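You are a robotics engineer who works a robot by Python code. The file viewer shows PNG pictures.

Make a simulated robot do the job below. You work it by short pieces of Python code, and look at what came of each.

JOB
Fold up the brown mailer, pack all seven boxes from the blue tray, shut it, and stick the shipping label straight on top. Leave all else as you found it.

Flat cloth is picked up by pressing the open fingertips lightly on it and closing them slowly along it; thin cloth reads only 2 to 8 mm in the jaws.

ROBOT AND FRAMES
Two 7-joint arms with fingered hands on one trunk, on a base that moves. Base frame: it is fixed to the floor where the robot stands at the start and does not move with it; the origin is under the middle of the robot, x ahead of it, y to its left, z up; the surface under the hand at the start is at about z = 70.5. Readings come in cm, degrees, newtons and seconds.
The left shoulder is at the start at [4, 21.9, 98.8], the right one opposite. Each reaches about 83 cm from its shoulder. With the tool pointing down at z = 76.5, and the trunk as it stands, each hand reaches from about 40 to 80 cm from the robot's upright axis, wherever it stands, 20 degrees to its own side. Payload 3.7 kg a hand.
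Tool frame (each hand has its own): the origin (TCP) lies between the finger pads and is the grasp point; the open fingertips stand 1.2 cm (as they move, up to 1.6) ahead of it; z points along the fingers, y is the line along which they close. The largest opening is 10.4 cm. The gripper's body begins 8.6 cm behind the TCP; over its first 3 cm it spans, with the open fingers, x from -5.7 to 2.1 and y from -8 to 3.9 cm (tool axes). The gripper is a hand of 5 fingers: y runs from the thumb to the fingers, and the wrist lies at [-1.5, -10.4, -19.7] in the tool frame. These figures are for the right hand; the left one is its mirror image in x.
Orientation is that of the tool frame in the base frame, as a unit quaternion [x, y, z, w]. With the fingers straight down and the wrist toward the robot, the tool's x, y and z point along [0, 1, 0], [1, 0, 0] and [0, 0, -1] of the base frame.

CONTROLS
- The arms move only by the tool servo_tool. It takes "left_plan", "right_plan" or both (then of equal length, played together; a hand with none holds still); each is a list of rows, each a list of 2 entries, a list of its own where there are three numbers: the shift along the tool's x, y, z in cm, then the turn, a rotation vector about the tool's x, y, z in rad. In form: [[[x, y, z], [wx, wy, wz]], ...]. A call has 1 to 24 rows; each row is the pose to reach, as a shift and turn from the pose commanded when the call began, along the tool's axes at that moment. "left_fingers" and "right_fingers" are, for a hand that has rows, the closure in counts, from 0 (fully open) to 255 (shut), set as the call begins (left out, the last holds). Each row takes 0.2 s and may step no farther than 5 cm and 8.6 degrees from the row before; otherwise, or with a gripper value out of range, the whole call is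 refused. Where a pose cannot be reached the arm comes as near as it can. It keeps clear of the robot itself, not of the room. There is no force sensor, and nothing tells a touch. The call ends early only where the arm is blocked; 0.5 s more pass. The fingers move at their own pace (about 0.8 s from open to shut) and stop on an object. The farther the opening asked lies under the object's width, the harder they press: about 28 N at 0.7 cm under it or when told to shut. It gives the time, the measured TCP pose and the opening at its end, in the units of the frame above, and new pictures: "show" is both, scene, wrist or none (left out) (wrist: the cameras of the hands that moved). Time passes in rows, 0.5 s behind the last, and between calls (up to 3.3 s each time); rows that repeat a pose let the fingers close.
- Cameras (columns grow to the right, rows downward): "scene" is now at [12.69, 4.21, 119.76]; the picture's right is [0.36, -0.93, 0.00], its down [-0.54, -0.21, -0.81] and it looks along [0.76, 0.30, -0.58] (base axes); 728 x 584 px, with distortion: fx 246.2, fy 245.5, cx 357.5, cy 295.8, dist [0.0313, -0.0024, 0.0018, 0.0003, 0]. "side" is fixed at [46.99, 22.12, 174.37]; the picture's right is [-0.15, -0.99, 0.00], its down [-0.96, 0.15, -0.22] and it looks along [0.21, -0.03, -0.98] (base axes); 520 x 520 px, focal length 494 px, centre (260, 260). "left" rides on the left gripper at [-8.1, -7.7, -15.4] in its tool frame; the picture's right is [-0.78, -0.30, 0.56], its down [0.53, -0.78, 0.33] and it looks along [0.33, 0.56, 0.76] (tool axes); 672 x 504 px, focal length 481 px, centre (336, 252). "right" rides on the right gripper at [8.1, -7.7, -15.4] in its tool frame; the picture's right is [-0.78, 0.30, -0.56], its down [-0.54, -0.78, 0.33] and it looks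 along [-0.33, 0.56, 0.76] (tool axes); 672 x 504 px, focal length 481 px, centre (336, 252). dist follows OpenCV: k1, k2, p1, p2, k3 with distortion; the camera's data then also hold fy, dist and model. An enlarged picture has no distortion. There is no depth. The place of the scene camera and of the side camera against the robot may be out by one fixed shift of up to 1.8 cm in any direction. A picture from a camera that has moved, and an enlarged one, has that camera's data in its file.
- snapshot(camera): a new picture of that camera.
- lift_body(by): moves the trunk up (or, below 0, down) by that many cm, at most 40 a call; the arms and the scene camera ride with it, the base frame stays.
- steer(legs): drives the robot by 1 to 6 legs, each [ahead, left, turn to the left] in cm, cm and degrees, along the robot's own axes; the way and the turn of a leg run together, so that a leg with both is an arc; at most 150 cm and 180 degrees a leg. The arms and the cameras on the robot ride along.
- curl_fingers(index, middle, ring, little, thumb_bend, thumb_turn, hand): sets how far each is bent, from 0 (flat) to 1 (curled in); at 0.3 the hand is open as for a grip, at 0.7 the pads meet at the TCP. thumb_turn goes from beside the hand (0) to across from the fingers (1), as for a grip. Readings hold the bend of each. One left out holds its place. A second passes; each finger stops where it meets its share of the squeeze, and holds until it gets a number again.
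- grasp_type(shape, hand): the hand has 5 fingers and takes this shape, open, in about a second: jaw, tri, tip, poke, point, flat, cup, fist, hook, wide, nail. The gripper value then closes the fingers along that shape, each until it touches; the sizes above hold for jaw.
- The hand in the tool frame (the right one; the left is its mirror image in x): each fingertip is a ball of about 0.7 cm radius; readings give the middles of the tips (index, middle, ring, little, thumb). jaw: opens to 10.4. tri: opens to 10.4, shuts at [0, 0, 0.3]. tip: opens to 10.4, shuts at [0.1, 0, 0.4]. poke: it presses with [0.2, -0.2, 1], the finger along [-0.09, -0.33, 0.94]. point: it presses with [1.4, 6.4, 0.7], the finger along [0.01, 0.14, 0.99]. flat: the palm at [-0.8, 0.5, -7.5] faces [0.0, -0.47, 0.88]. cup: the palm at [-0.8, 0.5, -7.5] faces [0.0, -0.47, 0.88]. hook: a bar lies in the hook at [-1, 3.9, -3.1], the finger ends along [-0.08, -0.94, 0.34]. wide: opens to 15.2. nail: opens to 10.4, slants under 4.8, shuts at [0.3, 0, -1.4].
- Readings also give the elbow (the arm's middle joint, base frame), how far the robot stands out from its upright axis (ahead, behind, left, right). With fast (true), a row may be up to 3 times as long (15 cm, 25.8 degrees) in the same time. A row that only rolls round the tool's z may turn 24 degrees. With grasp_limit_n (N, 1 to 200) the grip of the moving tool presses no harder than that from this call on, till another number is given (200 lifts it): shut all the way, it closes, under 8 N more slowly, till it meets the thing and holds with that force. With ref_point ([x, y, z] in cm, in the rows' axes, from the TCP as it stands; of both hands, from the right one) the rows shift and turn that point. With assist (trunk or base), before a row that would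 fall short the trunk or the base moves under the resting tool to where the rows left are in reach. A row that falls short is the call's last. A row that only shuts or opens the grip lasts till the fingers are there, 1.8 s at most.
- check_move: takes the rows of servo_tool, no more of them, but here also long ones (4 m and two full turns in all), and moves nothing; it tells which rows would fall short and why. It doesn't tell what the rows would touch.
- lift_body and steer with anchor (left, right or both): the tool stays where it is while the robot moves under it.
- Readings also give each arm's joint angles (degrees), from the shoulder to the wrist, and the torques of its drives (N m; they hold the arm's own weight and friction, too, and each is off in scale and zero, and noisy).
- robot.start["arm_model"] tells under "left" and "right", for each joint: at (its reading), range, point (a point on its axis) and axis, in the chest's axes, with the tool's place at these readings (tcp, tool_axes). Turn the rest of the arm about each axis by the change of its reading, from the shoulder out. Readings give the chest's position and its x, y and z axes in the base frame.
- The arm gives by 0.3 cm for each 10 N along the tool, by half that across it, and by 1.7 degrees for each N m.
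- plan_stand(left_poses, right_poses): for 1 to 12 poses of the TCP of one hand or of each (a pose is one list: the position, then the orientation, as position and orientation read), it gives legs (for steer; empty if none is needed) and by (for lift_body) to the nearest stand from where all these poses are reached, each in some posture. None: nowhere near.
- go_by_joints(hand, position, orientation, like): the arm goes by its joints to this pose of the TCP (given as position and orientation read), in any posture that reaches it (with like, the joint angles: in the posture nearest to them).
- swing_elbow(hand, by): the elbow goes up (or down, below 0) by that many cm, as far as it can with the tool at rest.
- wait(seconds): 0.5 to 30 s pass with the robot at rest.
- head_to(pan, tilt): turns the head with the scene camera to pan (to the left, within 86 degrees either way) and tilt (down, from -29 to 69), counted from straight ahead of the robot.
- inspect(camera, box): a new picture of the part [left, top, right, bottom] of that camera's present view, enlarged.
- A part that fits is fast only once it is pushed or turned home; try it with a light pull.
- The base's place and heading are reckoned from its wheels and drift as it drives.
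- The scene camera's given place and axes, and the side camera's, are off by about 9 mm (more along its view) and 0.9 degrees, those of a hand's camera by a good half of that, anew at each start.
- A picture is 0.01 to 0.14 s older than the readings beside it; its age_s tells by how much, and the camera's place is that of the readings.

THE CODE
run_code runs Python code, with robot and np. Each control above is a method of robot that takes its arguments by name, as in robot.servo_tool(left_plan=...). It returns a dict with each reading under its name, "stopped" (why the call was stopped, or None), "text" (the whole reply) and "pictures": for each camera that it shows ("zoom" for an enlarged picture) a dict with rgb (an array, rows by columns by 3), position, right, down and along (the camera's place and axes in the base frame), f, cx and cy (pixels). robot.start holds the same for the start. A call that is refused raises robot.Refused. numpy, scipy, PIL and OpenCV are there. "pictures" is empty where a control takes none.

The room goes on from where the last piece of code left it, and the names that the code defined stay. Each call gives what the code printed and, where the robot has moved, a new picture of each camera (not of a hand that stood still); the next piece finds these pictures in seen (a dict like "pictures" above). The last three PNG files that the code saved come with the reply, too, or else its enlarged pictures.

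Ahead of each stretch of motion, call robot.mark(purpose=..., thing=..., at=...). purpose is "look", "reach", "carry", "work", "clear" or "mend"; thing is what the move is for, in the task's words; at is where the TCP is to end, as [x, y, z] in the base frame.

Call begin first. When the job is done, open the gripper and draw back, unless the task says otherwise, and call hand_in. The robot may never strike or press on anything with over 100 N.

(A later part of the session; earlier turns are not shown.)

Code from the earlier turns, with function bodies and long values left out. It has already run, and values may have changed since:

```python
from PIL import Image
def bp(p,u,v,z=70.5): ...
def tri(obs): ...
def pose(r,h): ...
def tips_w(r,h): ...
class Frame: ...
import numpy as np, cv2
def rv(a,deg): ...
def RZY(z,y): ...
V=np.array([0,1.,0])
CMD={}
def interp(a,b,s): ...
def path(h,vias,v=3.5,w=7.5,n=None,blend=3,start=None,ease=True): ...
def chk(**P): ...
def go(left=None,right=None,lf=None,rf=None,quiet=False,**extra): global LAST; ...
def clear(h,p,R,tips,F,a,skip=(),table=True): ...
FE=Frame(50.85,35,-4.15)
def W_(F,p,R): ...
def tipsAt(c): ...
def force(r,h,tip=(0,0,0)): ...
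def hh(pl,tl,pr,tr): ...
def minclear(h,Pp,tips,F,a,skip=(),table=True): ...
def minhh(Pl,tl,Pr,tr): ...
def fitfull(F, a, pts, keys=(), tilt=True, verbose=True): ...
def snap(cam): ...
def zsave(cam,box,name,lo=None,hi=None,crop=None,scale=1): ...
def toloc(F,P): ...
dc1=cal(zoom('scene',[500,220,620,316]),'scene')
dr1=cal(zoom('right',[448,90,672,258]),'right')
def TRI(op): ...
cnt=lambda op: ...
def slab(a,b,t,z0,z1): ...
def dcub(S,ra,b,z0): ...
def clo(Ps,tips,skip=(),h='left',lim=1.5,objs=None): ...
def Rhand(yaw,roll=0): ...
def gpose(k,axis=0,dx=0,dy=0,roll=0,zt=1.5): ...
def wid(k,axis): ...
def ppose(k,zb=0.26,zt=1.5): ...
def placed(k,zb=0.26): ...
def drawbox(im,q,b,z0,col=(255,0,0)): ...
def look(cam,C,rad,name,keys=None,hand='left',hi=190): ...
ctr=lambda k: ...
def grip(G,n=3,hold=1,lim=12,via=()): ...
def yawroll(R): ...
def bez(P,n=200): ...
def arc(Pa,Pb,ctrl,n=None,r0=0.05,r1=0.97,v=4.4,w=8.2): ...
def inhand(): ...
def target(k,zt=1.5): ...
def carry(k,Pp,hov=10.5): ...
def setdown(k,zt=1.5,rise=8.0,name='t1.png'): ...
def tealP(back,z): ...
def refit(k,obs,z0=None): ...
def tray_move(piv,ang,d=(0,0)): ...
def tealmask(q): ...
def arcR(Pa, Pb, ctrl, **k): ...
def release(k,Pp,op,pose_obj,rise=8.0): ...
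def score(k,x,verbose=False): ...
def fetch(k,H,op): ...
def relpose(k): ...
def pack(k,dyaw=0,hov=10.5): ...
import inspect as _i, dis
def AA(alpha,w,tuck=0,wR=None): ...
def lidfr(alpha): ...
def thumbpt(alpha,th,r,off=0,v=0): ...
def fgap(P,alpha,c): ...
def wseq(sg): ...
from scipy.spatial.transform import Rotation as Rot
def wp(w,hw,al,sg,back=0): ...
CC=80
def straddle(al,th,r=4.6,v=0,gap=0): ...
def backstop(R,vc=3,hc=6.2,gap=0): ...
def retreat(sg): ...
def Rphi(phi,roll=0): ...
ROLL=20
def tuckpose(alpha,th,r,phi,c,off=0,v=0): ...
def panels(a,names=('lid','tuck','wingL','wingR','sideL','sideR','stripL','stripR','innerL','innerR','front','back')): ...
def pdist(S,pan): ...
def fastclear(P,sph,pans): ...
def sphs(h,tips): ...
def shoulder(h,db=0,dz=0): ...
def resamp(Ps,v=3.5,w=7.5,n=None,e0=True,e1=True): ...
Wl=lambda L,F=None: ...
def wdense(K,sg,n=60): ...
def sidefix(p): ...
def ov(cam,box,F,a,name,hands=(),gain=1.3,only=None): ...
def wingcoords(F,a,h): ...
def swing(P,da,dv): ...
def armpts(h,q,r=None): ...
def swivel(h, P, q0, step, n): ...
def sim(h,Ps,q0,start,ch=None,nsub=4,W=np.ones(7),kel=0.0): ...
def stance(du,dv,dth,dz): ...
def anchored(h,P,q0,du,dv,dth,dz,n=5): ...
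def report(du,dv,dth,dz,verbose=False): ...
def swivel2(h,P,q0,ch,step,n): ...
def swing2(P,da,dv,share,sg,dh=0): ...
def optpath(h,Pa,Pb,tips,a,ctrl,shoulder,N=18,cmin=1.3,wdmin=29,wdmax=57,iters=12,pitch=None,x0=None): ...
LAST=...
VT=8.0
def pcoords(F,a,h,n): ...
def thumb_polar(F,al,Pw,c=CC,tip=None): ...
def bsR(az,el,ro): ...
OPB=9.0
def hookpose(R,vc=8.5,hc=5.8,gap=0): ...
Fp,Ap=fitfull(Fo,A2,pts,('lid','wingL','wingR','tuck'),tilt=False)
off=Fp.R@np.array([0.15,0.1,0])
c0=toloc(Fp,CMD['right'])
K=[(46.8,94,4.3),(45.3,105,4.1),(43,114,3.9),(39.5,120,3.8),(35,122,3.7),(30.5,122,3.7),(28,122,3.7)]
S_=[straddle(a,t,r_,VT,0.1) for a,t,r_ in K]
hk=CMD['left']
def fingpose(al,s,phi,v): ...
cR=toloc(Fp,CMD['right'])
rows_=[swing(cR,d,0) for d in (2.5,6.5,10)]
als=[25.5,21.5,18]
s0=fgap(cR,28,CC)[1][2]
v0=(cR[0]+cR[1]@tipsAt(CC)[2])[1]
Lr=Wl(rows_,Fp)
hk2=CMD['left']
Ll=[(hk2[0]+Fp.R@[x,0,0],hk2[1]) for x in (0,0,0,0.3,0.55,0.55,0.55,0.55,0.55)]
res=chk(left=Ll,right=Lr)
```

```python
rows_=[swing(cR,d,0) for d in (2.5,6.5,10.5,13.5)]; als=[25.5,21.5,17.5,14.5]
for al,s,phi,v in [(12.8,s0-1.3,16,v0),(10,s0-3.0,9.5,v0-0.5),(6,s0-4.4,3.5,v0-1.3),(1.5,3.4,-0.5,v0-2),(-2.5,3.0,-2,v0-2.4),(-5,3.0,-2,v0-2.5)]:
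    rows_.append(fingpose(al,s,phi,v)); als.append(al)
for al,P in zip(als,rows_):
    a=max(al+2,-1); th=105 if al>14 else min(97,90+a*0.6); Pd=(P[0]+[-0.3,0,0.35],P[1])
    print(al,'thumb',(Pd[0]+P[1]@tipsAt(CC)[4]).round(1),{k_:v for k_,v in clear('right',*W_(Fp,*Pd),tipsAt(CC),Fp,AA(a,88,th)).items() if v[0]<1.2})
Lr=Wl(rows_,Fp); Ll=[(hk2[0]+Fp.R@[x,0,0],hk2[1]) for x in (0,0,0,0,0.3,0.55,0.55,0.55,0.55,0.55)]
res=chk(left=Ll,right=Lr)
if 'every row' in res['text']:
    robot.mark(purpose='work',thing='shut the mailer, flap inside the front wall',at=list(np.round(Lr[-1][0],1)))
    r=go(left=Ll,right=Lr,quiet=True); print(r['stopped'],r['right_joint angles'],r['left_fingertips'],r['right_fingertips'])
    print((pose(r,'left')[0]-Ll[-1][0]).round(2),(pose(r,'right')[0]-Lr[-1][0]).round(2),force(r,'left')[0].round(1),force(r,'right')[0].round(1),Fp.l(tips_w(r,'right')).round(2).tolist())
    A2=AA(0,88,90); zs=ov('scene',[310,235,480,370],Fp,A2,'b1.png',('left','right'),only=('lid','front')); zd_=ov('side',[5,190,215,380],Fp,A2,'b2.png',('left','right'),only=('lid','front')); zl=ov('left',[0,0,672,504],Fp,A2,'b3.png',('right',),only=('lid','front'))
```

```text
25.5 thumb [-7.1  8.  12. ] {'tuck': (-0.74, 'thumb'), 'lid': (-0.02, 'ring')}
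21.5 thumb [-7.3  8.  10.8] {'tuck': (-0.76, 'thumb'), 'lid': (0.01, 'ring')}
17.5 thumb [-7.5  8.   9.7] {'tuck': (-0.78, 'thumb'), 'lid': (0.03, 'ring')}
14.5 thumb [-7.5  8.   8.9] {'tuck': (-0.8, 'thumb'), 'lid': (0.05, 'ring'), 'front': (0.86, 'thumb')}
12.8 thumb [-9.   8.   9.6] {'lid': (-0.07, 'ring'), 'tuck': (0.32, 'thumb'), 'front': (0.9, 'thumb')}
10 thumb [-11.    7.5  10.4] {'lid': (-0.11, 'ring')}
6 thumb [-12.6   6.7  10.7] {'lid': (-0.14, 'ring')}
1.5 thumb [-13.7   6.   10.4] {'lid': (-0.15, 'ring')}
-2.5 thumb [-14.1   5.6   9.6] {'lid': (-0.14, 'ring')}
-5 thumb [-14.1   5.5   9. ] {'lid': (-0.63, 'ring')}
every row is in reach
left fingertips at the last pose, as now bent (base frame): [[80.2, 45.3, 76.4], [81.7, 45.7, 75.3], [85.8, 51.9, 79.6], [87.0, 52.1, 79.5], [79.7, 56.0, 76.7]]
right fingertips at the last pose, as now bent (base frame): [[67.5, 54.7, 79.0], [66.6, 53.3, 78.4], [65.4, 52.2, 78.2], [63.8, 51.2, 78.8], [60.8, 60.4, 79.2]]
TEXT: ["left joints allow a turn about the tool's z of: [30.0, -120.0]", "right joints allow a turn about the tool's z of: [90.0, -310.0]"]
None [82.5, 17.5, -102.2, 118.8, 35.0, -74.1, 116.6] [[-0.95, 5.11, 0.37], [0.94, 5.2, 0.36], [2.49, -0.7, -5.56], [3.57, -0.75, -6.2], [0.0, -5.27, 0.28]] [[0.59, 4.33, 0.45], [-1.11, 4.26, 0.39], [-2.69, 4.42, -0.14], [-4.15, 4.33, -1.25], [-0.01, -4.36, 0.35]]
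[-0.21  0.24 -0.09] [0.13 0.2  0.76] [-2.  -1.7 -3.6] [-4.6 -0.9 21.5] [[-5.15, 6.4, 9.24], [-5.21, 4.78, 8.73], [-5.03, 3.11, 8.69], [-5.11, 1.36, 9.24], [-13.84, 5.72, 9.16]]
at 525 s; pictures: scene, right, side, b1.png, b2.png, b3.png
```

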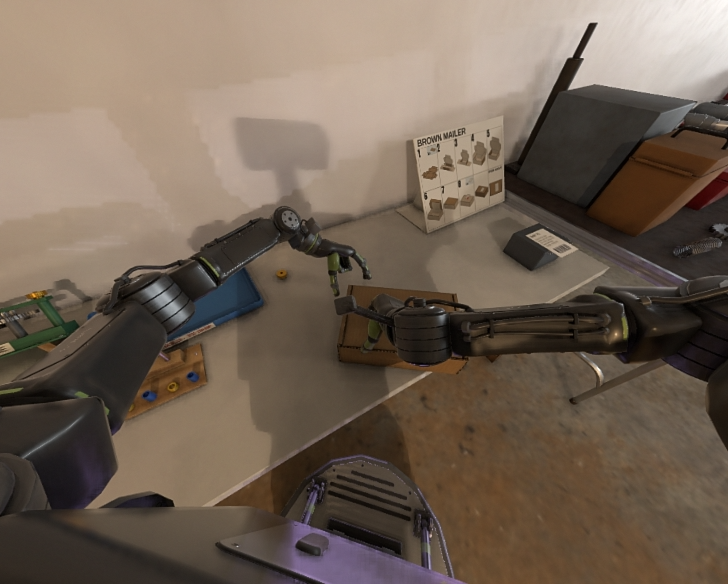

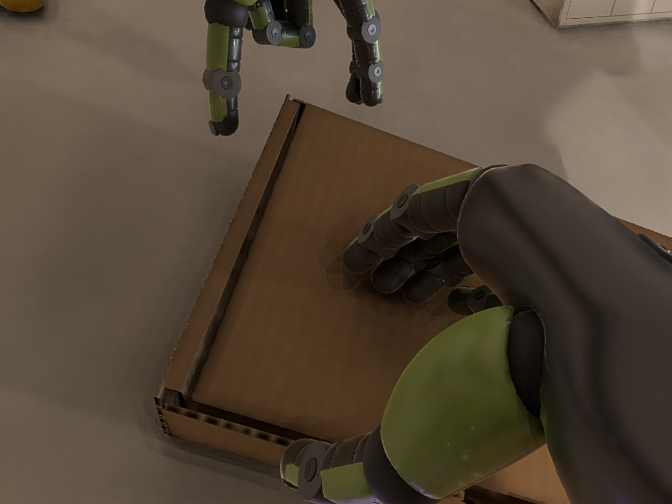

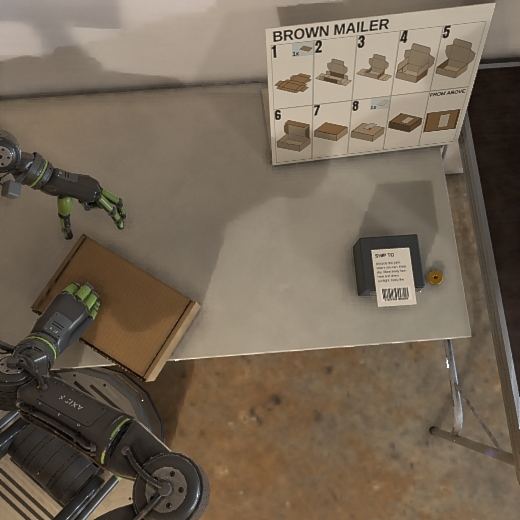

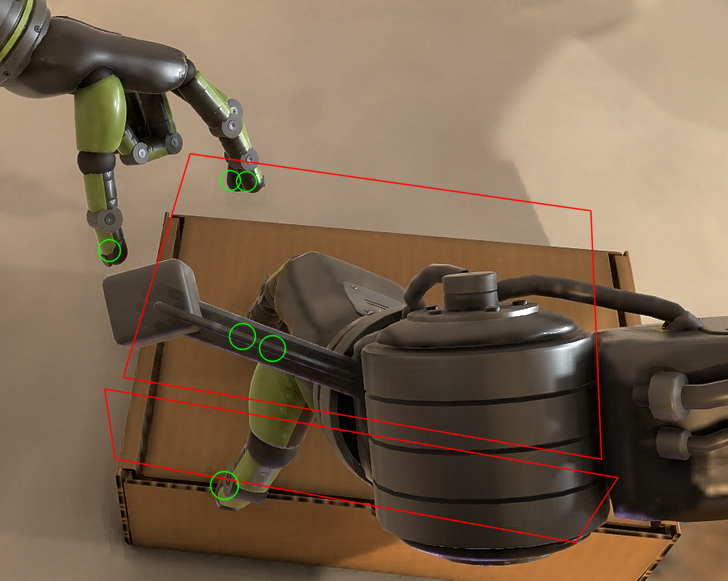

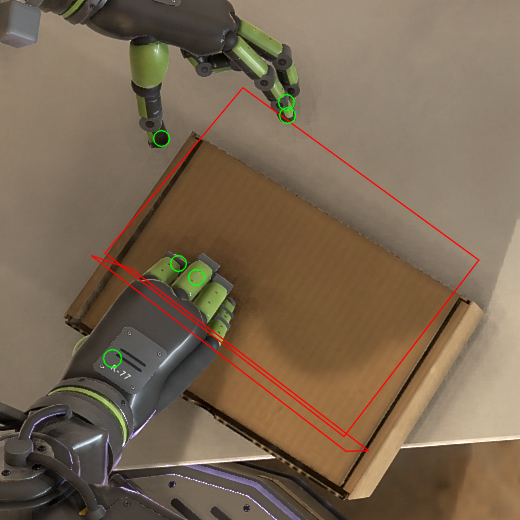

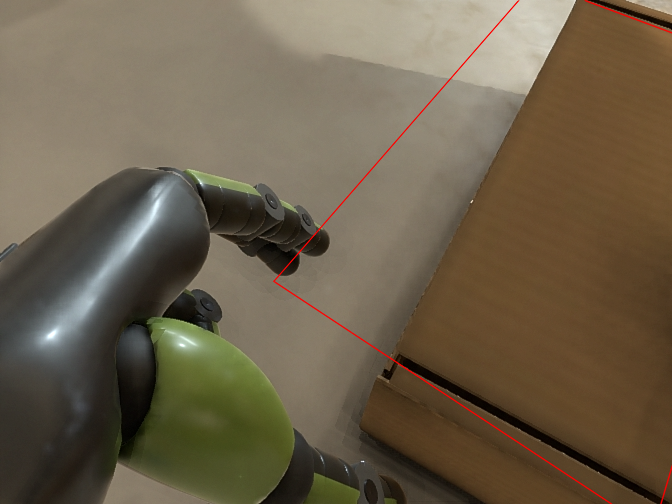

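```python
zr=snap('right')
pts=[(zs,'sideL',(8.75,21.25),(167,213)),(zs,'sideR',(8.75,-21.25),(629,253)),(zs,'sideL',(-8.75,21.25),(117,475)),(zs,'sideL',(-8.75,13.35),(127,542)),(zs,'sideR',(-8.75,-21.25),(681,536)),
(zd_,'sideL',(8.75,21.25),(192,133)),(zd_,'sideR',(8.75,-21.25),(483,309)),(zd_,'sideL',(-8.75,21.25),(65,318)),(zd_,'sideR',(-8.75,-21.25),(368,498)),
(zl,'sideL',(8.75,21.25),(375,378)),(zl,'sideL',(8.75,13.35),(358,432)),(zr,'sideL',(8.75,21.25),(287,97)),(zr,'sideL',(-8.75,21.25),(155,397))]
Fq,Aq=fitfull(Fp,A2,pts,(),tilt=False); print(Fp.l(Fq.o),Fq.l(tips_w(LAST,'right')).round(1).tolist(), FE.l(Fq.w(np.array([[-8.75,-13.35,0],[0,0,0]]))))
d1=zsave('side',[335,220,455,320],'b1.png'); d2=zsave('scene',[490,205,600,290],'b2.png')
Image.fromarray(np.clip(dr1['rgb']*1.2,0,255).astype(np.uint8)).save('b3.png'); print(dr1['position'],dc1['position'])
```

```text
{'x': 63.48, 'y': 48.0, 'th': -39.99} res [0.15 0.4  0.07 0.15 0.39 0.37 0.89 0.18 1.52 0.55 0.56 0.31 0.31]
[-3.86 -1.38  0.  ] [[-0.6, 7.9, 9.2], [-0.8, 6.3, 8.7], [-0.8, 4.6, 8.7], [-1.0, 2.8, 9.2], [-9.3, 7.9, 9.2]] [[-3.26  8.18  0.  ]
 [11.65 13.88  0.  ]]
[ 36.81   3.13 107.48] [ 23.65  43.47 115.93]
at 525 s; pictures: b1.png, b2.png, b3.png
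```

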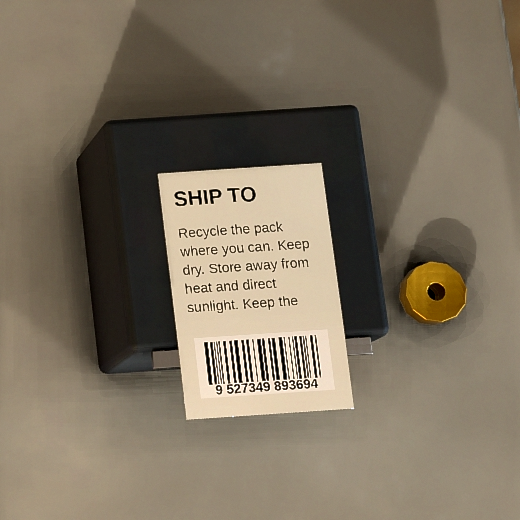

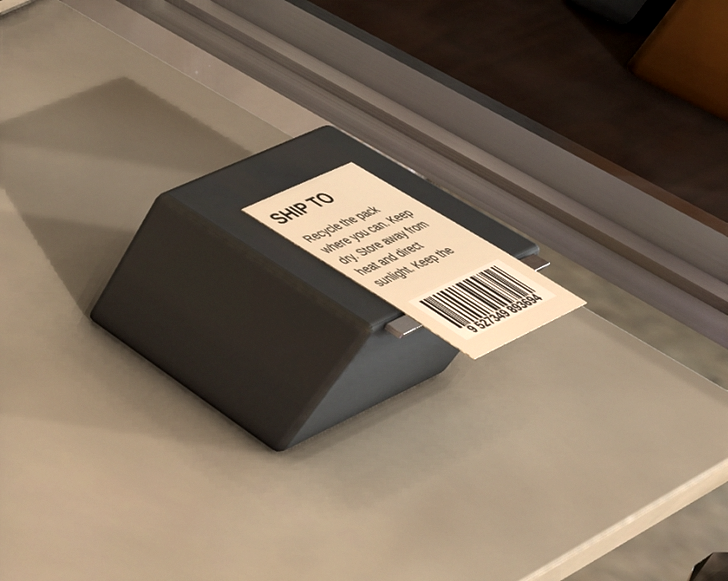

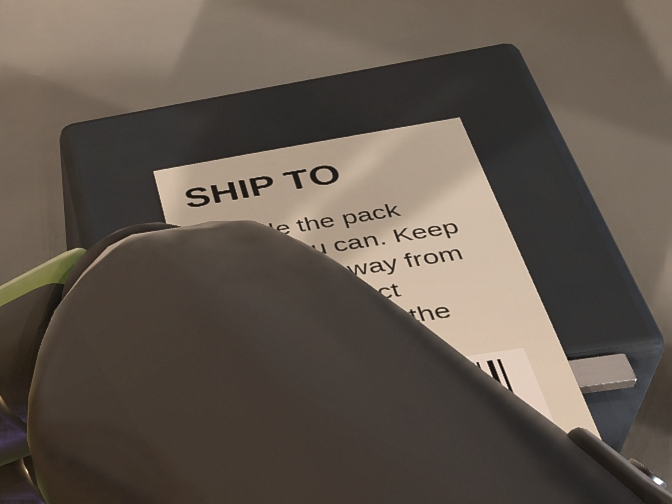

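```python
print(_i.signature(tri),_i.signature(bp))
def tri2(obs):
    Am_=np.zeros((3,3)); b=np.zeros(3); rays=[]
    for p,px in obs:
        o=np.array(p['position']); d=bp(p,*px,z=0)-o if False else (np.array(p['along'])+(px[0]-p['cx'])/p['f']*np.array(p['right'])+(px[1]-p['cy'])/p['f']*np.array(p['down'])); d=d/np.linalg.norm(d); Mx_=np.eye(3)-np.outer(d,d); Am_+=Mx_; b+=Mx_@o; rays.append((o,Mx_))
    X=np.linalg.solve(Am_,b); return X,max(np.linalg.norm(Mx_@(X-o)) for o,Mx_ in rays)
def bpz(p,px,z):
    o=np.array(p['position']); d=np.array(p['along'])+(px[0]-p['cx'])/p['f']*np.array(p['right'])+(px[1]-p['cy'])/p['f']*np.array(p['down']); return o+d*(z-o[2])/d[2]
names=['FL','FR','NL','NR','topBL','topBR','topFL','topFR','plL','plR']
a_=[(158,173),(321,163),(186,418),(354,409),(108,121),(356,106),(128,345),(388,330),(155,368),(373,353)]
b_=[(242,209),(352,163),(472,358),(586,304),(161,195),(331,126),(372,325),(540,247),(402,336),(551,264)]
for n,a,b in zip(names,a_,b_): X,e=tri2([(sidefix(d1),a),(d2,b)]); X2,e2=tri2([(d1,a),(d2,b)]); print(n,X.round(2),round(e,2),X2.round(2),round(e2,2))
print(tri2([(d1,(158,173)),(dr1,(153,171))]),tri2([(d1,(321,163)),(dr1,(460,118))]))
print(bpz(d1,(102,372),70.5),bpz(d2,(283,451),70.5),bpz(d1,(78,160),70.5),bpz(d2,(91,318),70.5))
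```

```text
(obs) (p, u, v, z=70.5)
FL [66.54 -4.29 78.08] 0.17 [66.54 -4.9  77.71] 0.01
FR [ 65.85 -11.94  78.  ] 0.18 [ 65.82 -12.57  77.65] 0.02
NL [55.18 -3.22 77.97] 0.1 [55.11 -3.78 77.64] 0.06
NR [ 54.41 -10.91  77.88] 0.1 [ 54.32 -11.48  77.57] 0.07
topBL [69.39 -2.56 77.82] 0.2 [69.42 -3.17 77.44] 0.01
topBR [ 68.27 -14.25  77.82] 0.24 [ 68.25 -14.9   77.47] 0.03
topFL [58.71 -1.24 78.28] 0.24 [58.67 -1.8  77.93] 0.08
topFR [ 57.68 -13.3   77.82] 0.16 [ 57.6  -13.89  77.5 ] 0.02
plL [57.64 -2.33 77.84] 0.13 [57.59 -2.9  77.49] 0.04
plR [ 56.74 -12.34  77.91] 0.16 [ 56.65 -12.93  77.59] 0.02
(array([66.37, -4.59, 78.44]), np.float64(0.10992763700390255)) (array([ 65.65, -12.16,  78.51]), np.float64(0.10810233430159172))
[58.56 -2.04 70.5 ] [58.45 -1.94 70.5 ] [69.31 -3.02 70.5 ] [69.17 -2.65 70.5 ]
at 525 s; pictures: none, as the robot has not moved
```

```python
Fi=Fq; Fb=Frame(31.37,81.23,-47.0,70.5)
cl_=CMD['left']; LP=W_(Fb,np.array([47,23,20.]),Rhand(-70))
Ll=path('left',[(cl_[0]+[0.8,1.0,6.5],cl_[1]),LP],blend=4,n=10)
c0=CMD['right']; d=np.array([7.3,-1.8,0.15]); fs=[0,0,0.1,0.3,0.55,0.8,0.95,1.0]
Lr=[(c0[0]+d*f,c0[1]) for f in fs]+[(c0[0]+d+[0,0,1.6],c0[1]),(c0[0]+d+[-0.3,0,4.5],c0[1])]
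for i,(P,f) in enumerate(zip(Ll,fs+[1,1])):
    Ft=Frame(Fq.o[0]+d[0]*f,Fq.o[1]+d[1]*f,Fq.th); print(i,P[0].round(1),clear('left',*P,TRI(OPB),Ft,A2),hh(P,TRI(OPB),Lr[i],tipsAt(CC)))
print(np.array([np.r_[a,b] for a,b in sim('left',Ll,LAST['left_joint angles'],CMD['left'],nsub=2)[::3]]).round(0))
res=chk(left=Ll,right=Lr)
```

```text
0 [80.8 50.9 78.1] {} (10.9, 'thumb', 'index')
1 [81.1 51.4 80.8] {} (11.4, 'thumb', 'indexM')
2 [81.2 52.9 83.5] {} (11.8, 'index', 'indexM')
3 [81.1 54.4 84.9] {} (9.5, 'index', 'indexM')
4 [80.9 55.9 85.9] {} (7.0, 'index', 'indexP')
5 [80.8 57.5 87. ] {} (5.2, 'index', 'indexP')
6 [80.6 59.  88. ] {} (4.9, 'index', 'indexP')
7 [80.5 60.5 89.1] {} (5.2, 'index', 'palm')
8 [80.3 61.8 90. ] {} (5.7, 'index', 'palm')
9 [80.2 62.5 90.5] {} (6.1, 'indexM', 'palm')
[[ 60.  37. -59.  62. 106. -66. -12.  79.  88.  95.]
 [ 65.  44. -58.  75. 104. -71. -14.  81.  91.  98.]
 [ 66.  52. -57.  90. 102. -74. -24.  81.  95. 100.]
 [ 67.  59. -55. 100. 101. -76. -33.  81.  99. 102.]]
every row is in reach
left fingertips at the last pose, as now bent (base frame): [[77.1, 58.5, 90.2], [78.6, 57.6, 90.2], [82.7, 62.1, 96.2], [83.8, 61.7, 96.8], [82.6, 67.3, 90.3]]
right fingertips at the last pose, as now bent (base frame): [[74.7, 52.7, 83.6], [73.6, 51.6, 83.0], [72.5, 50.4, 83.0], [71.1, 49.1, 83.6], [68.1, 58.4, 83.8]]
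at 525 s; pictures: scene, side
```

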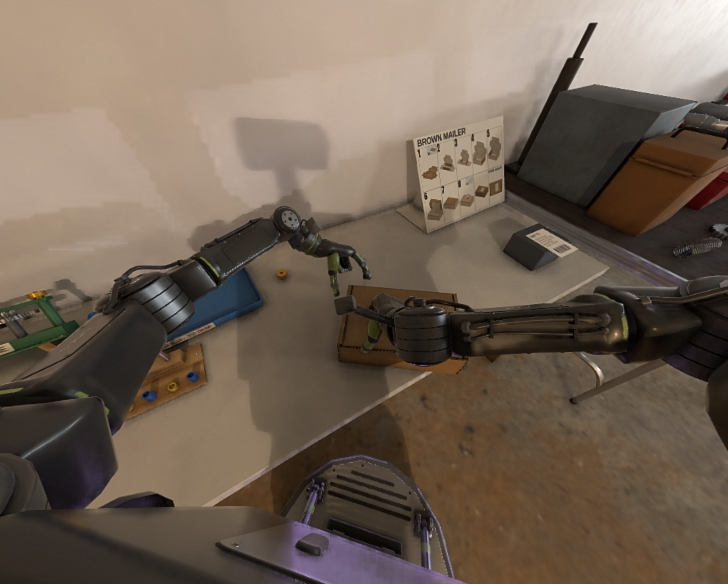

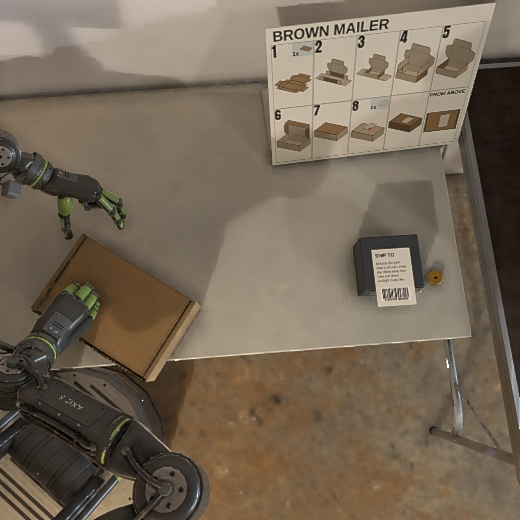

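```python
print(minclear('left',Ll[:3],TRI(4),Fq,A2))
robot.mark(purpose='mend',thing='mailer (slide it back from the table edge)',at=list(np.round(Lr[-3][0],1)))
r=go(left=Ll,right=Lr,lf=cnt(4.0),quiet=True); print(r['stopped'],r['left_joint angles'],r['right_joint angles'])
zs=zsave('scene',[315,235,485,370],'b1.png'); zd=zsave('side',[30,180,230,380],'b2.png'); zr=snap('right'); zl=snap('left')
```

```text
{'sideL': (0.97, 'thumb', 0), 'stripL': (1.11, 'thumb', 0), 'back': (1.2, 'thumb', 0), 'earBL': (1.2, 'thumb', 0), 'innerL': (1.62, 'thumb', 0), 'lid': (2.03, 'thumb', 0), 'wingL': (2.04, 'thumb', 0)}
TEXT: ["left joints allow a turn about the tool's z of: [140.0, -190.0]", "right joints allow a turn about the tool's z of: [110.0, -180.0]"]
None [68.1, 59.6, -56.0, 100.7, 101.7, -75.4, -33.2] [86.9, 11.7, -97.4, 103.6, 46.6, -68.6, 107.0]
at 528 s; pictures: scene, right, left, side, b1.png, b2.png
```

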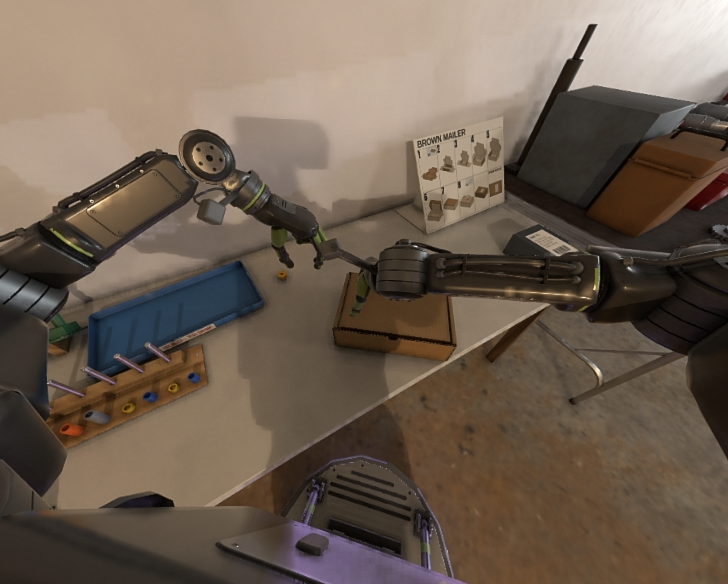

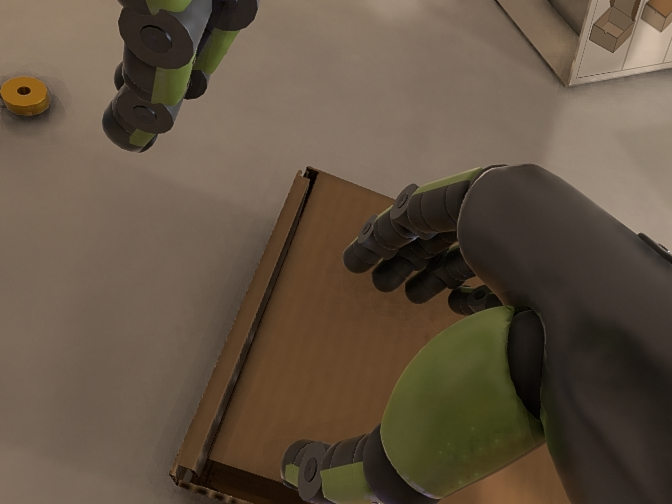

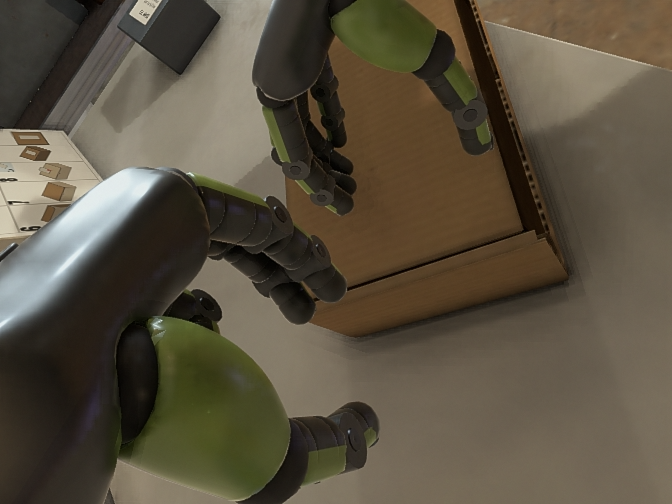

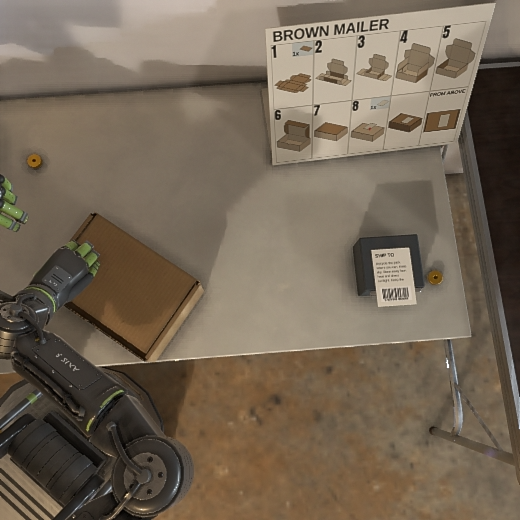

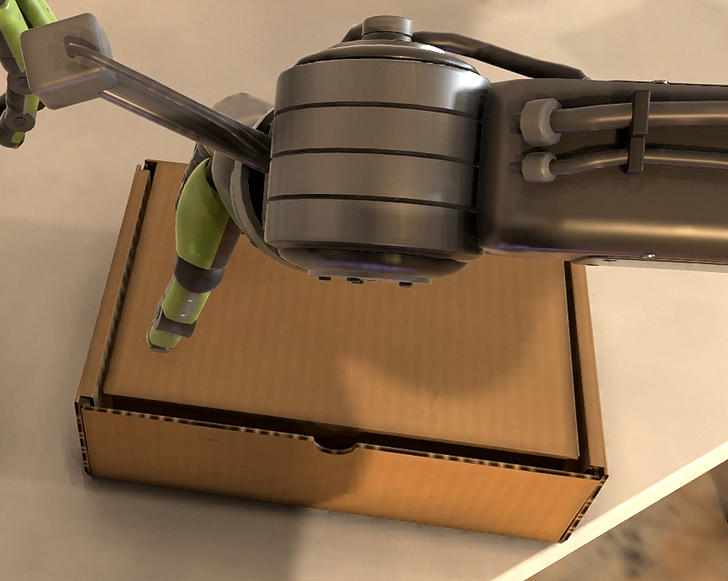

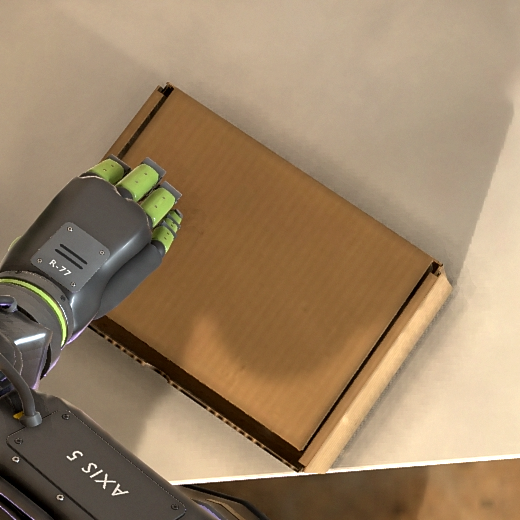

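```python
print(LAST['time'],LAST['robot x, y, heading'],LAST['chest position'])
zd_=sidefix(zd)
pts=[(zs,'sideL',(-8.75,21.25),(75,403)),(zs,'sideL',(-8.75,13.35),(88,476)),(zs,'sideR',(-8.75,-21.25),(608,476)),(zs,'sideR',(-8.75,-13.35),(566,543)),(zs,'sideL',(8.75,21.25),(137,165)),
(zs,'lid',(33.65,12.25),(104,394)),(zs,'lid',(33.65,-12.25),(580,459)),(zs,'lid',(16.55,12.25),(157,162)),(zs,'front',(-16.4,13.05),(82,407)),
(zd_,'lid',(16.55,12.25),(175,87)),(zd_,'lid',(16.55,-12.25),(437,260)),(zd_,'lid',(33.65,-12.25),(301,450)),(zd_,'sideR',(8.75,-21.25),(452,282)),(zd_,'front',(-16.4,-13.05),(303,471)),
(zl,'sideL',(-8.75,21.25),(546,238)),(zl,'sideL',(-8.75,13.35),(569,281)),(zl,'sideL',(8.75,13.35),(353,338)),(zl,'lid',(33.65,12.25),(524,231)),
(zr,'lid',(16.55,12.25),(319,172)),(zr,'lid',(33.65,12.25),(209,460)),(zr,'sideL',(8.75,21.25),(297,175)),(zr,'sideL',(-8.75,21.25),(171,472))]
Fr,Ar=fitfull(Fq,A2,pts,('lid','front','back'),tilt=False); print('alpha',180-Ar['back']-Ar['lid'],FE.l(Fr.w(np.array([[-8.75,-13.35,0],[0,0,0]]))))
zsave('left',[400,100,640,300],'b1.png'); zsave('right',[130,380,330,504],'b2.png'); ov('scene',[315,235,485,370],Fr,Ar,'b3.png',only=('lid','front','sideL','sideR'))
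print(tri2([(zs,(104,394)),(zl,(524,231)),(zr,(209,460))]),tri2([(zs,(82,407)),(zl,(549,240))]),tri2([(zs,(580,459)),(zd_,(301,450))]),tri2([(zs,(157,162)),(zr,(319,172)),(zd_,(175,87))]))
```

```text
528.1 [31.37, 81.23, -47.0] [31.84, 80.96, 108.07]
{'x': 67.3, 'y': 46.63, 'th': -42.43, 'lid': 96.9, 'front': 87.93, 'back': 84.95} res [0.1  0.12 0.3  0.42 0.02 0.17 0.29 0.07 0.08 0.32 0.19 0.14 0.77 0.16
 0.24 0.47 0.46 0.27 0.42 0.32 0.58 0.5 ]
alpha -1.8487628182483462 [[ 0.42  7.73  0.  ]
 [15.56 12.79  0.  ]]
(array([69.95, 60.89, 77.72]), np.float64(0.37055368122611204)) (array([69.94, 62.1 , 77.46]), np.float64(0.08230201001484315)) (array([53.19, 42.85, 78.27]), np.float64(0.1581955156778906)) (array([82.65, 49.55, 78.45]), np.float64(0.32934220697814004))
at 528 s; pictures: b1.png, b2.png, b3.png
```

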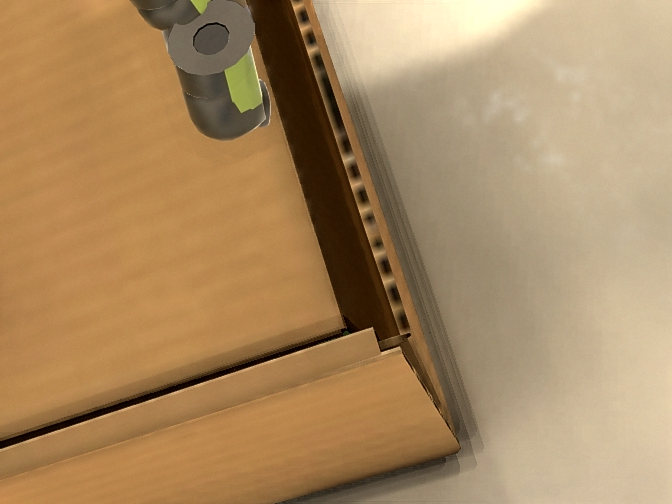

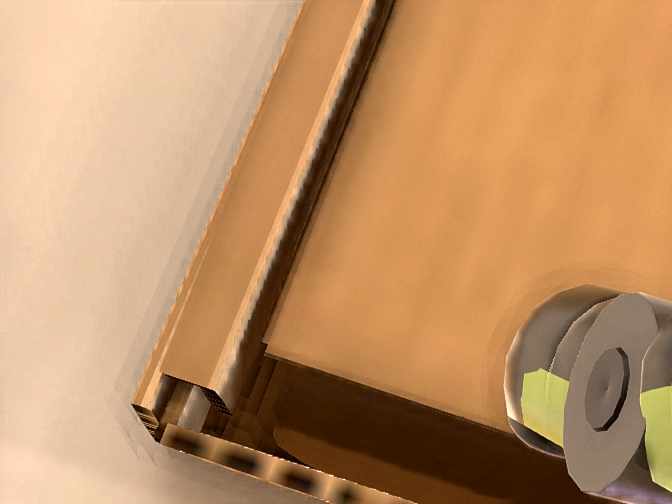

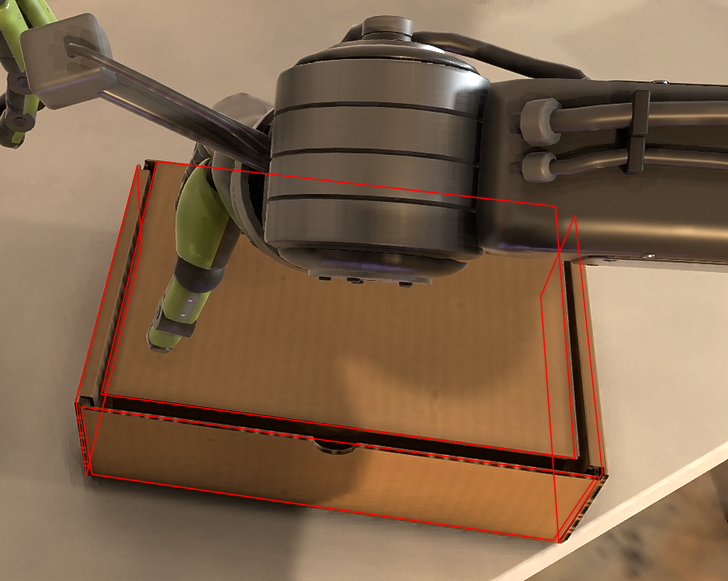

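```python
s0_=robot.start['pictures']['side']; s1_=snap('side')
def crop(im,box,k): return cv2.resize(np.ascontiguousarray(im[box[1]:box[3],box[0]:box[2]]),None,fx=k,fy=k,interpolation=cv2.INTER_CUBIC)
bx=[225,0,515,200]
Image.fromarray(np.vstack([crop(s0_['rgb'],bx,3),crop(s1_['rgb'],bx,3)])).save('b1.png')
Image.fromarray(np.hstack([s0_['rgb'],s1_['rgb']])).save('b2.png')
e2=zsave('scene',[385,105,535,240],'b3.png')
```

```text
at 528 s; pictures: b1.png, b2.png, b3.png
```

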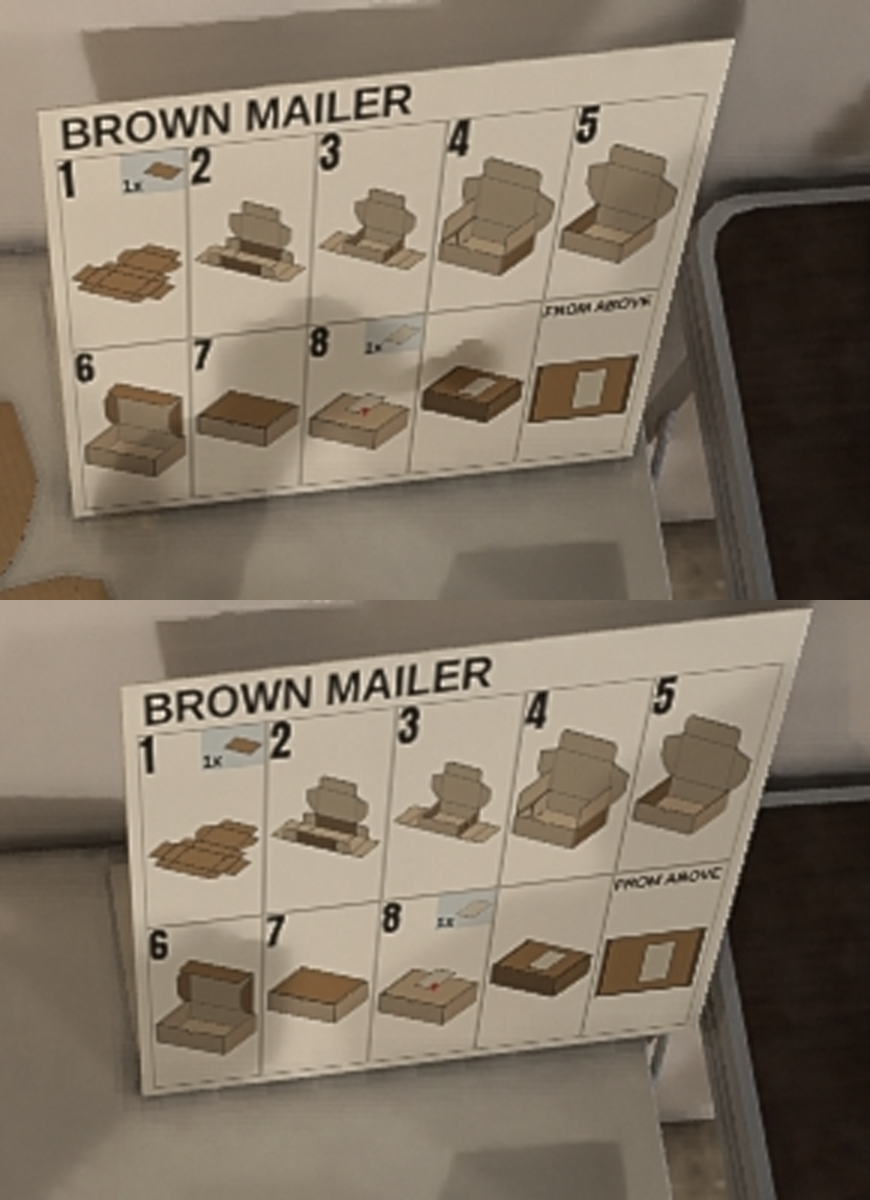

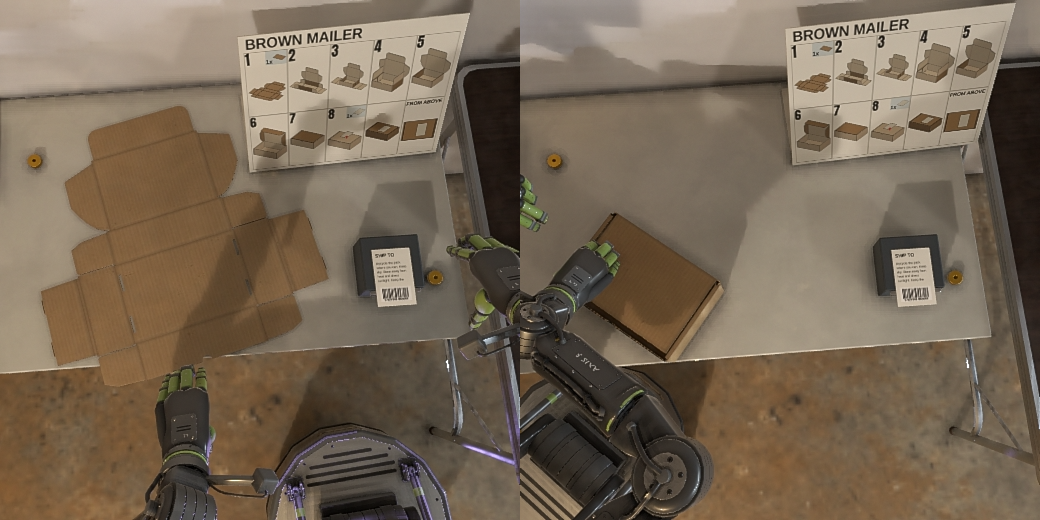

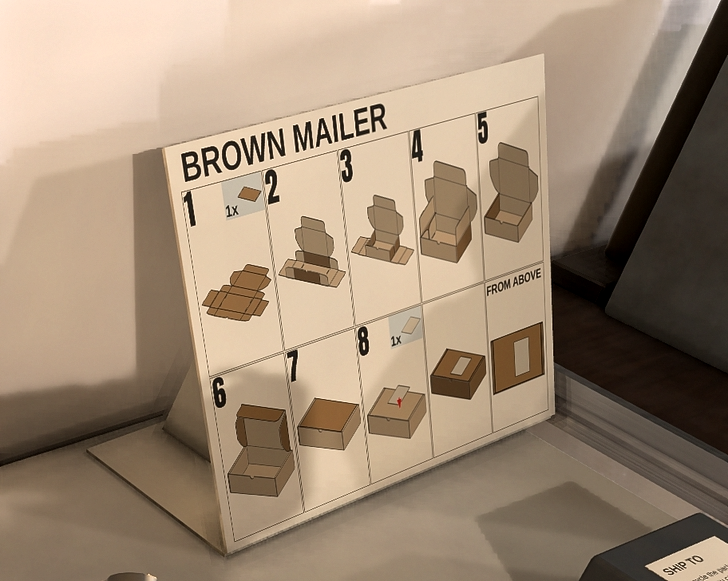

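```python
sd=sidefix(s1_); sc=snap('scene')
now={'BL':((273.3,164.7),(228,555)),'BR':((456.7,143.3),(554,416)),'TL':((265.3,29),(168,148)),'TR':((495.7,3),(544,54))}
old={'BL':(250.7,172.3),'BR':(436,152.3),'TL':(238,37),'TR':(470,13)}
BD={}
for n,(a,b) in now.items():
    X,e=tri2([(sd,a),(e2,b)]); BD[n]=X; print(n,X.round(1),round(e,2),'move needed',(bpz(sd,old[n],X[2])-bpz(sd,a,X[2])).round(1))
print('plate back left',bpz(e2,(87,450),70.7).round(1))
e3=zsave('scene',[490,150,728,340],'b1.png'); e4=zsave('side',[400,40,520,400],'b2.png')
print(e4['rgb'].shape)
```

```text
BL [90.8 11.5 70.7] 0.36 move needed [-1.   5.3  0. ]
BR [ 89.6 -30.7  70.7] 0.29 move needed [-1.4  5.2  0. ]
TL [105.5  11.3  97.2] 0.39 move needed [-0.9  5.1  0. ]
TR [104.7 -31.2  97. ] 0.29 move needed [-1.3  5.2  0. ]
plate back left [109.5  11.2  70.7]
(520, 520, 3)
at 528 s; pictures: b1.png, b2.png
```

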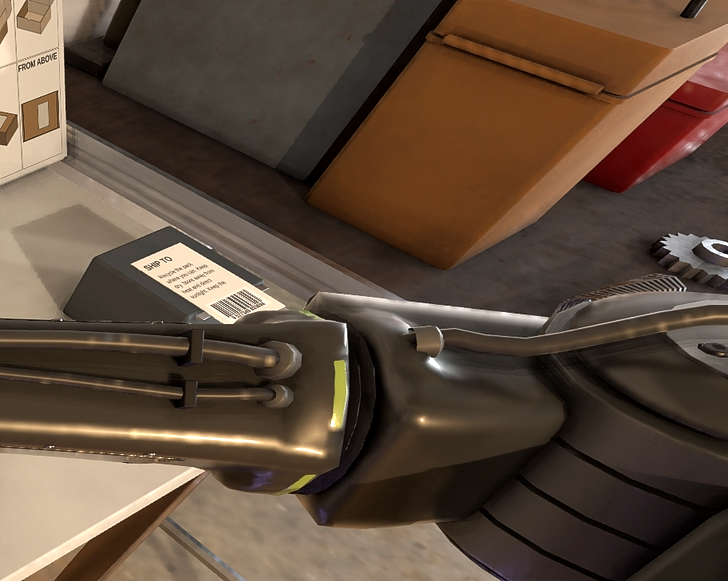

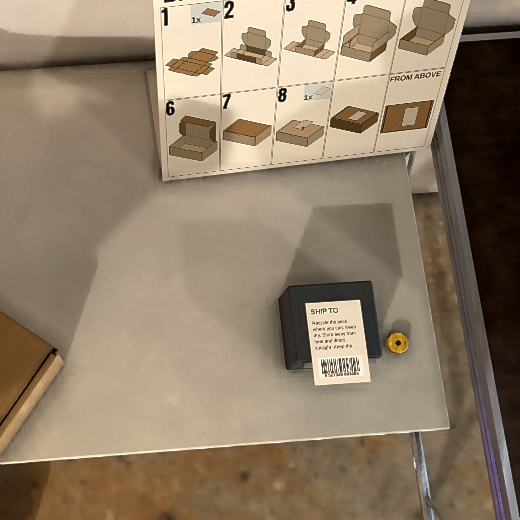

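```python
e4_=sidefix(e4)
for z in (60,66,70,74,78,82):
    a=[bpz(e3,p,z)[:2].round(1).tolist() for p in ((70,125),(400,297))]; b=[bpz(e4_,p,z)[:2].round(1).tolist() for p in ((451,110),(520,480))]
    print(z,a,b,'bins',[bpz(e3,p,z)[:2].round(0).tolist() for p in ((103,86),(305,182),(308,203),(447,268),(655,250))])
print('table right edge',[bpz(e4_,p,70.5)[:2].round(1).tolist() for p in ((406,155),(449,428))],'nut',bpz(e4_,(398,343),71.5).round(1))
print(LAST['stands out'],LAST['right_elbow'],LAST['left_elbow'], Fb.l(np.array(LAST['left_elbow'])))
```

```text
60 [[104.7, -60.8], [51.5, -57.7]] [[101.0, -41.8], [37.2, -36.7]] bins [[110.0, -78.0], [73.0, -76.0], [70.0, -70.0], [51.0, -70.0], [36.0, -100.0]]
66 [[98.9, -48.4], [50.6, -45.6]] [[98.1, -38.5], [37.7, -33.6]] bins [[104.0, -64.0], [70.0, -62.0], [67.0, -57.0], [50.0, -57.0], [37.0, -84.0]]
70 [[95.1, -40.2], [50.0, -37.6]] [[96.3, -36.3], [38.0, -31.6]] bins [[100.0, -55.0], [68.0, -53.0], [66.0, -48.0], [49.0, -48.0], [37.0, -73.0]]
74 [[91.3, -32.0], [49.4, -29.5]] [[94.4, -34.0], [38.3, -29.6]] bins [[96.0, -46.0], [66.0, -44.0], [64.0, -40.0], [49.0, -39.0], [38.0, -63.0]]
78 [[87.5, -23.7], [48.9, -21.5]] [[92.5, -31.8], [38.6, -27.5]] bins [[92.0, -37.0], [65.0, -35.0], [62.0, -31.0], [48.0, -30.0], [38.0, -52.0]]
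82 [[83.7, -15.5], [48.3, -13.5]] [[90.6, -29.6], [39.0, -25.5]] bins [[87.0, -27.0], [63.0, -26.0], [60.0, -22.0], [48.0, -22.0], [38.0, -41.0]]
table right edge [[89.5, -27.0], [46.8, -23.1]] nut [ 60.  -18.3  71.5]
[53.4, 39.0, 56.2, 31.6] [36.57, 37.18, 106.37] [80.9, 98.88, 102.52] [20.87 48.26 32.02]
at 528 s; pictures: none, as the robot has not moved
```

```python
Fi=Fr
def chest_at(x,y,hd,dz=0):
    Fb_=Frame(*LAST['robot x, y, heading'],70.5); Fn_=Frame(x,y,hd,70.5); o=np.array(LAST['chest position']); Rc=np.array(LAST['chest axes']).T
    return Fn_.w(Fb_.l(o))+[0,0,dz],Fn_.R@Fb_.R.T@Rc
FL_=Frame(54.8,-7.07,-5.6,77.95)       # label frame: origin at the middle of its near edge
def labpose(F,beta,s=1.15,dz=0,back=0):
    R=Rphi(90-beta); return W_(F,np.array([s-back,0,dz])-R@[0,0,0.3],R)
eB=(BD['TL']-BD['BL']+BD['TR']-BD['BR']); eB/=np.linalg.norm(eB); wB=BD['BL']-BD['BR']; wB/=np.linalg.norm(wB); nB=np.cross(wB,eB); print(eB,wB,nB)
def boardpose(BL,up=10.5,depth=2.2,lag=15,pitch=0):
    R=RZY(-wB*np.cos(np.radians(pitch))-eB*np.sin(np.radians(pitch)),nB); R=rv(eB,lag)@R
    return BL+eB*up-wB*depth+nB*0.2-R@[0,0,0.3],R
PB=boardpose(BD['BL']); print(PB[0],PB[0]+PB[1]@[1.5,-10.4,-19.7])
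BB=(29.5,41,-32); FB=Frame(*BB,70.5); chB=chest_at(*BB)
TRw=labpose(FL_,28,back=5,dz=9); TRr=toloc(FB,TRw); print('travel pose, robot frame',TRr[0].round(1))
TR0=W_(Fb,*TRr); Lr=path('right',[(CMD['right'][0]+[-4,-3,5],interp(CMD['right'],TR0,0.2)[1]),TR0],blend=5); print(len(Lr))
out=sim('right',Lr,LAST['right_joint angles'],CMD['right'],nsub=2); print(np.array([np.r_[a,b] for a,b in out[::3]+out[-1:]]).round(0)); qT=out[-1][0]
out=sim('right',[labpose(FL_,28,back=4),labpose(FL_,28),labpose(FL_,28,back=2,dz=9)],qT,TRw,chB); print(np.array([np.r_[a,b] for a,b in out]).round(0))
LPw=W_(FB,*toloc(Fb,CMD['left'])); print(LPw[0])
out=sim('left',[boardpose(BD['BL'],depth=-3),PB,(PB[0]+[-1.2,5.2,0],PB[1])],LAST['left_joint angles'],LPw,chB,nsub=10); print(np.array([np.r_[a,b] for a,b in out]).round(0))
for st in [(-56,4,-8),(-56,10,-8),(-58,0,0),(-54,-4,5)]:
    c=Fr.w([st[0],st[1],0]); CCs=(c[0],c[1],Fr.th+st[2]); chC=chest_at(*CCs); FC=Frame(*CCs,70.5); Flid=Frame(*Fr.w([-5.0,0,0])[:2],Fr.th,78.4)
    out=sim('right',[labpose(Flid,28,dz=7),labpose(Flid,28,dz=4.5),labpose(Flid,45,dz=1.6),labpose(Flid,45,dz=2,back=4),W_(Fr,np.array([-3,0,9.]),Rphi(10))],qT,W_(FC,*TRr),chC,nsub=8)
    o2=sim('left',[W_(Fr,np.array([4.5,0,9.]),Rhand(-90))],LAST['left_joint angles'],W_(FC,*toloc(Fb,CMD['left'])),chC,nsub=8)
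    print(st,np.round(CCs,1)); print(np.array([np.r_[a,b] for a,b in out[::2]+o2]).round(0))
```

```text
[ 0.49 -0.01  0.87] [0.03 1.   0.  ] [ 0.87 -0.02 -0.49]
[95.97  9.48 79.79] [82.52 26.2  85.95]
travel pose, robot frame [ 43.2 -29.2  16.6]
14
[[  88.   14.  -98.  107.   44.  -69.  108.   36.   36.  107.]
 [  91.   30. -102.  127.   24.  -72.  111.   27.   33.  108.]
 [  86.   53. -111.  139.   -6.  -64.  110.   15.   32.  106.]
 [  76.   77. -114.  137.  -46.  -45.  124.    2.   36.  105.]
 [  70.   88. -116.  123.  -94.  -47.  160.   -3.   40.  106.]
 [  69.   89. -117.  120. -100.  -50.  165.   -4.   40.  107.]]
[[  61.   74. -122.  104.  -98.  -65.  164.   13.  -10.  102.]
 [  62.   69. -120.  101.  -94.  -63.  163.   16.  -10.  101.]
 [  72.   84. -117.  117.  -95.  -49.  163.    9.   -9.  106.]]
[81.55 35.6  90.5 ]
[[ 33.  15. -27.  75.  11. -33. 126.  64.  54.  83.]
 [ 38.   8. -27.  65.   5. -31. 127.  64.  49.  84.]
 [ 31.  15. -26.  78.   9. -35. 127.  63.  54.  82.]]
(-56, 4, -8) [ 28.7  87.4 -50.4]
[[  60.   18. -103.  106.  -44.  -89.  102.   25.   45.   92.]
 [  59.   19.  -99.  106.  -26.  -83.   98.   25.   45.   92.]
 [  68.   16.  -84.   98.   23.  -79.   76.   28.   44.   97.]
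 [  71.   14.  -65.   49.   93.  -70.  -57.   72.   79.   99.]]
(-56, 10, -8) [ 32.7  91.8 -50.4]
[[  62.   29. -104.  111.  -45.  -85.  106.   24.   46.   94.]
 [  63.   29. -102.  111.  -27.  -79.  102.   24.   46.   95.]
 [  74.   26.  -91.  103.   28.  -72.   80.   27.   45.  100.]
 [  74.    4.  -66.   37.   92.  -69.  -58.   72.   79.  100.]]
(-58, 0, 0) [ 24.5  85.8 -42.4]
[[  60.   18. -101.  104.  -42.  -94.  101.   27.   43.   93.]
 [  59.   19.  -97.  104.  -25.  -88.   98.   27.   43.   92.]
 [  66.   18.  -81.   97.   21.  -83.   78.   29.   42.   96.]
 [  82.  -12.  -62.   -3.   99.  -77.  -88.   59.   72.  105.]]
(-54, -4, 5) [ 24.7  80.1 -37.4]
[[  56.   16. -101.  108.  -45. -104.   96.   31.   39.   91.]
 [  54.   17.  -95.  108.  -29.  -99.   95.   30.   39.   90.]
 [  57.   16.  -74.  104.   14.  -95.   78.   32.   38.   92.]
 [  73.    5.  -66.   39.   96.  -75.  -68.   66.   77.  100.]]
at 528 s; pictures: none, as the robot has not moved
```

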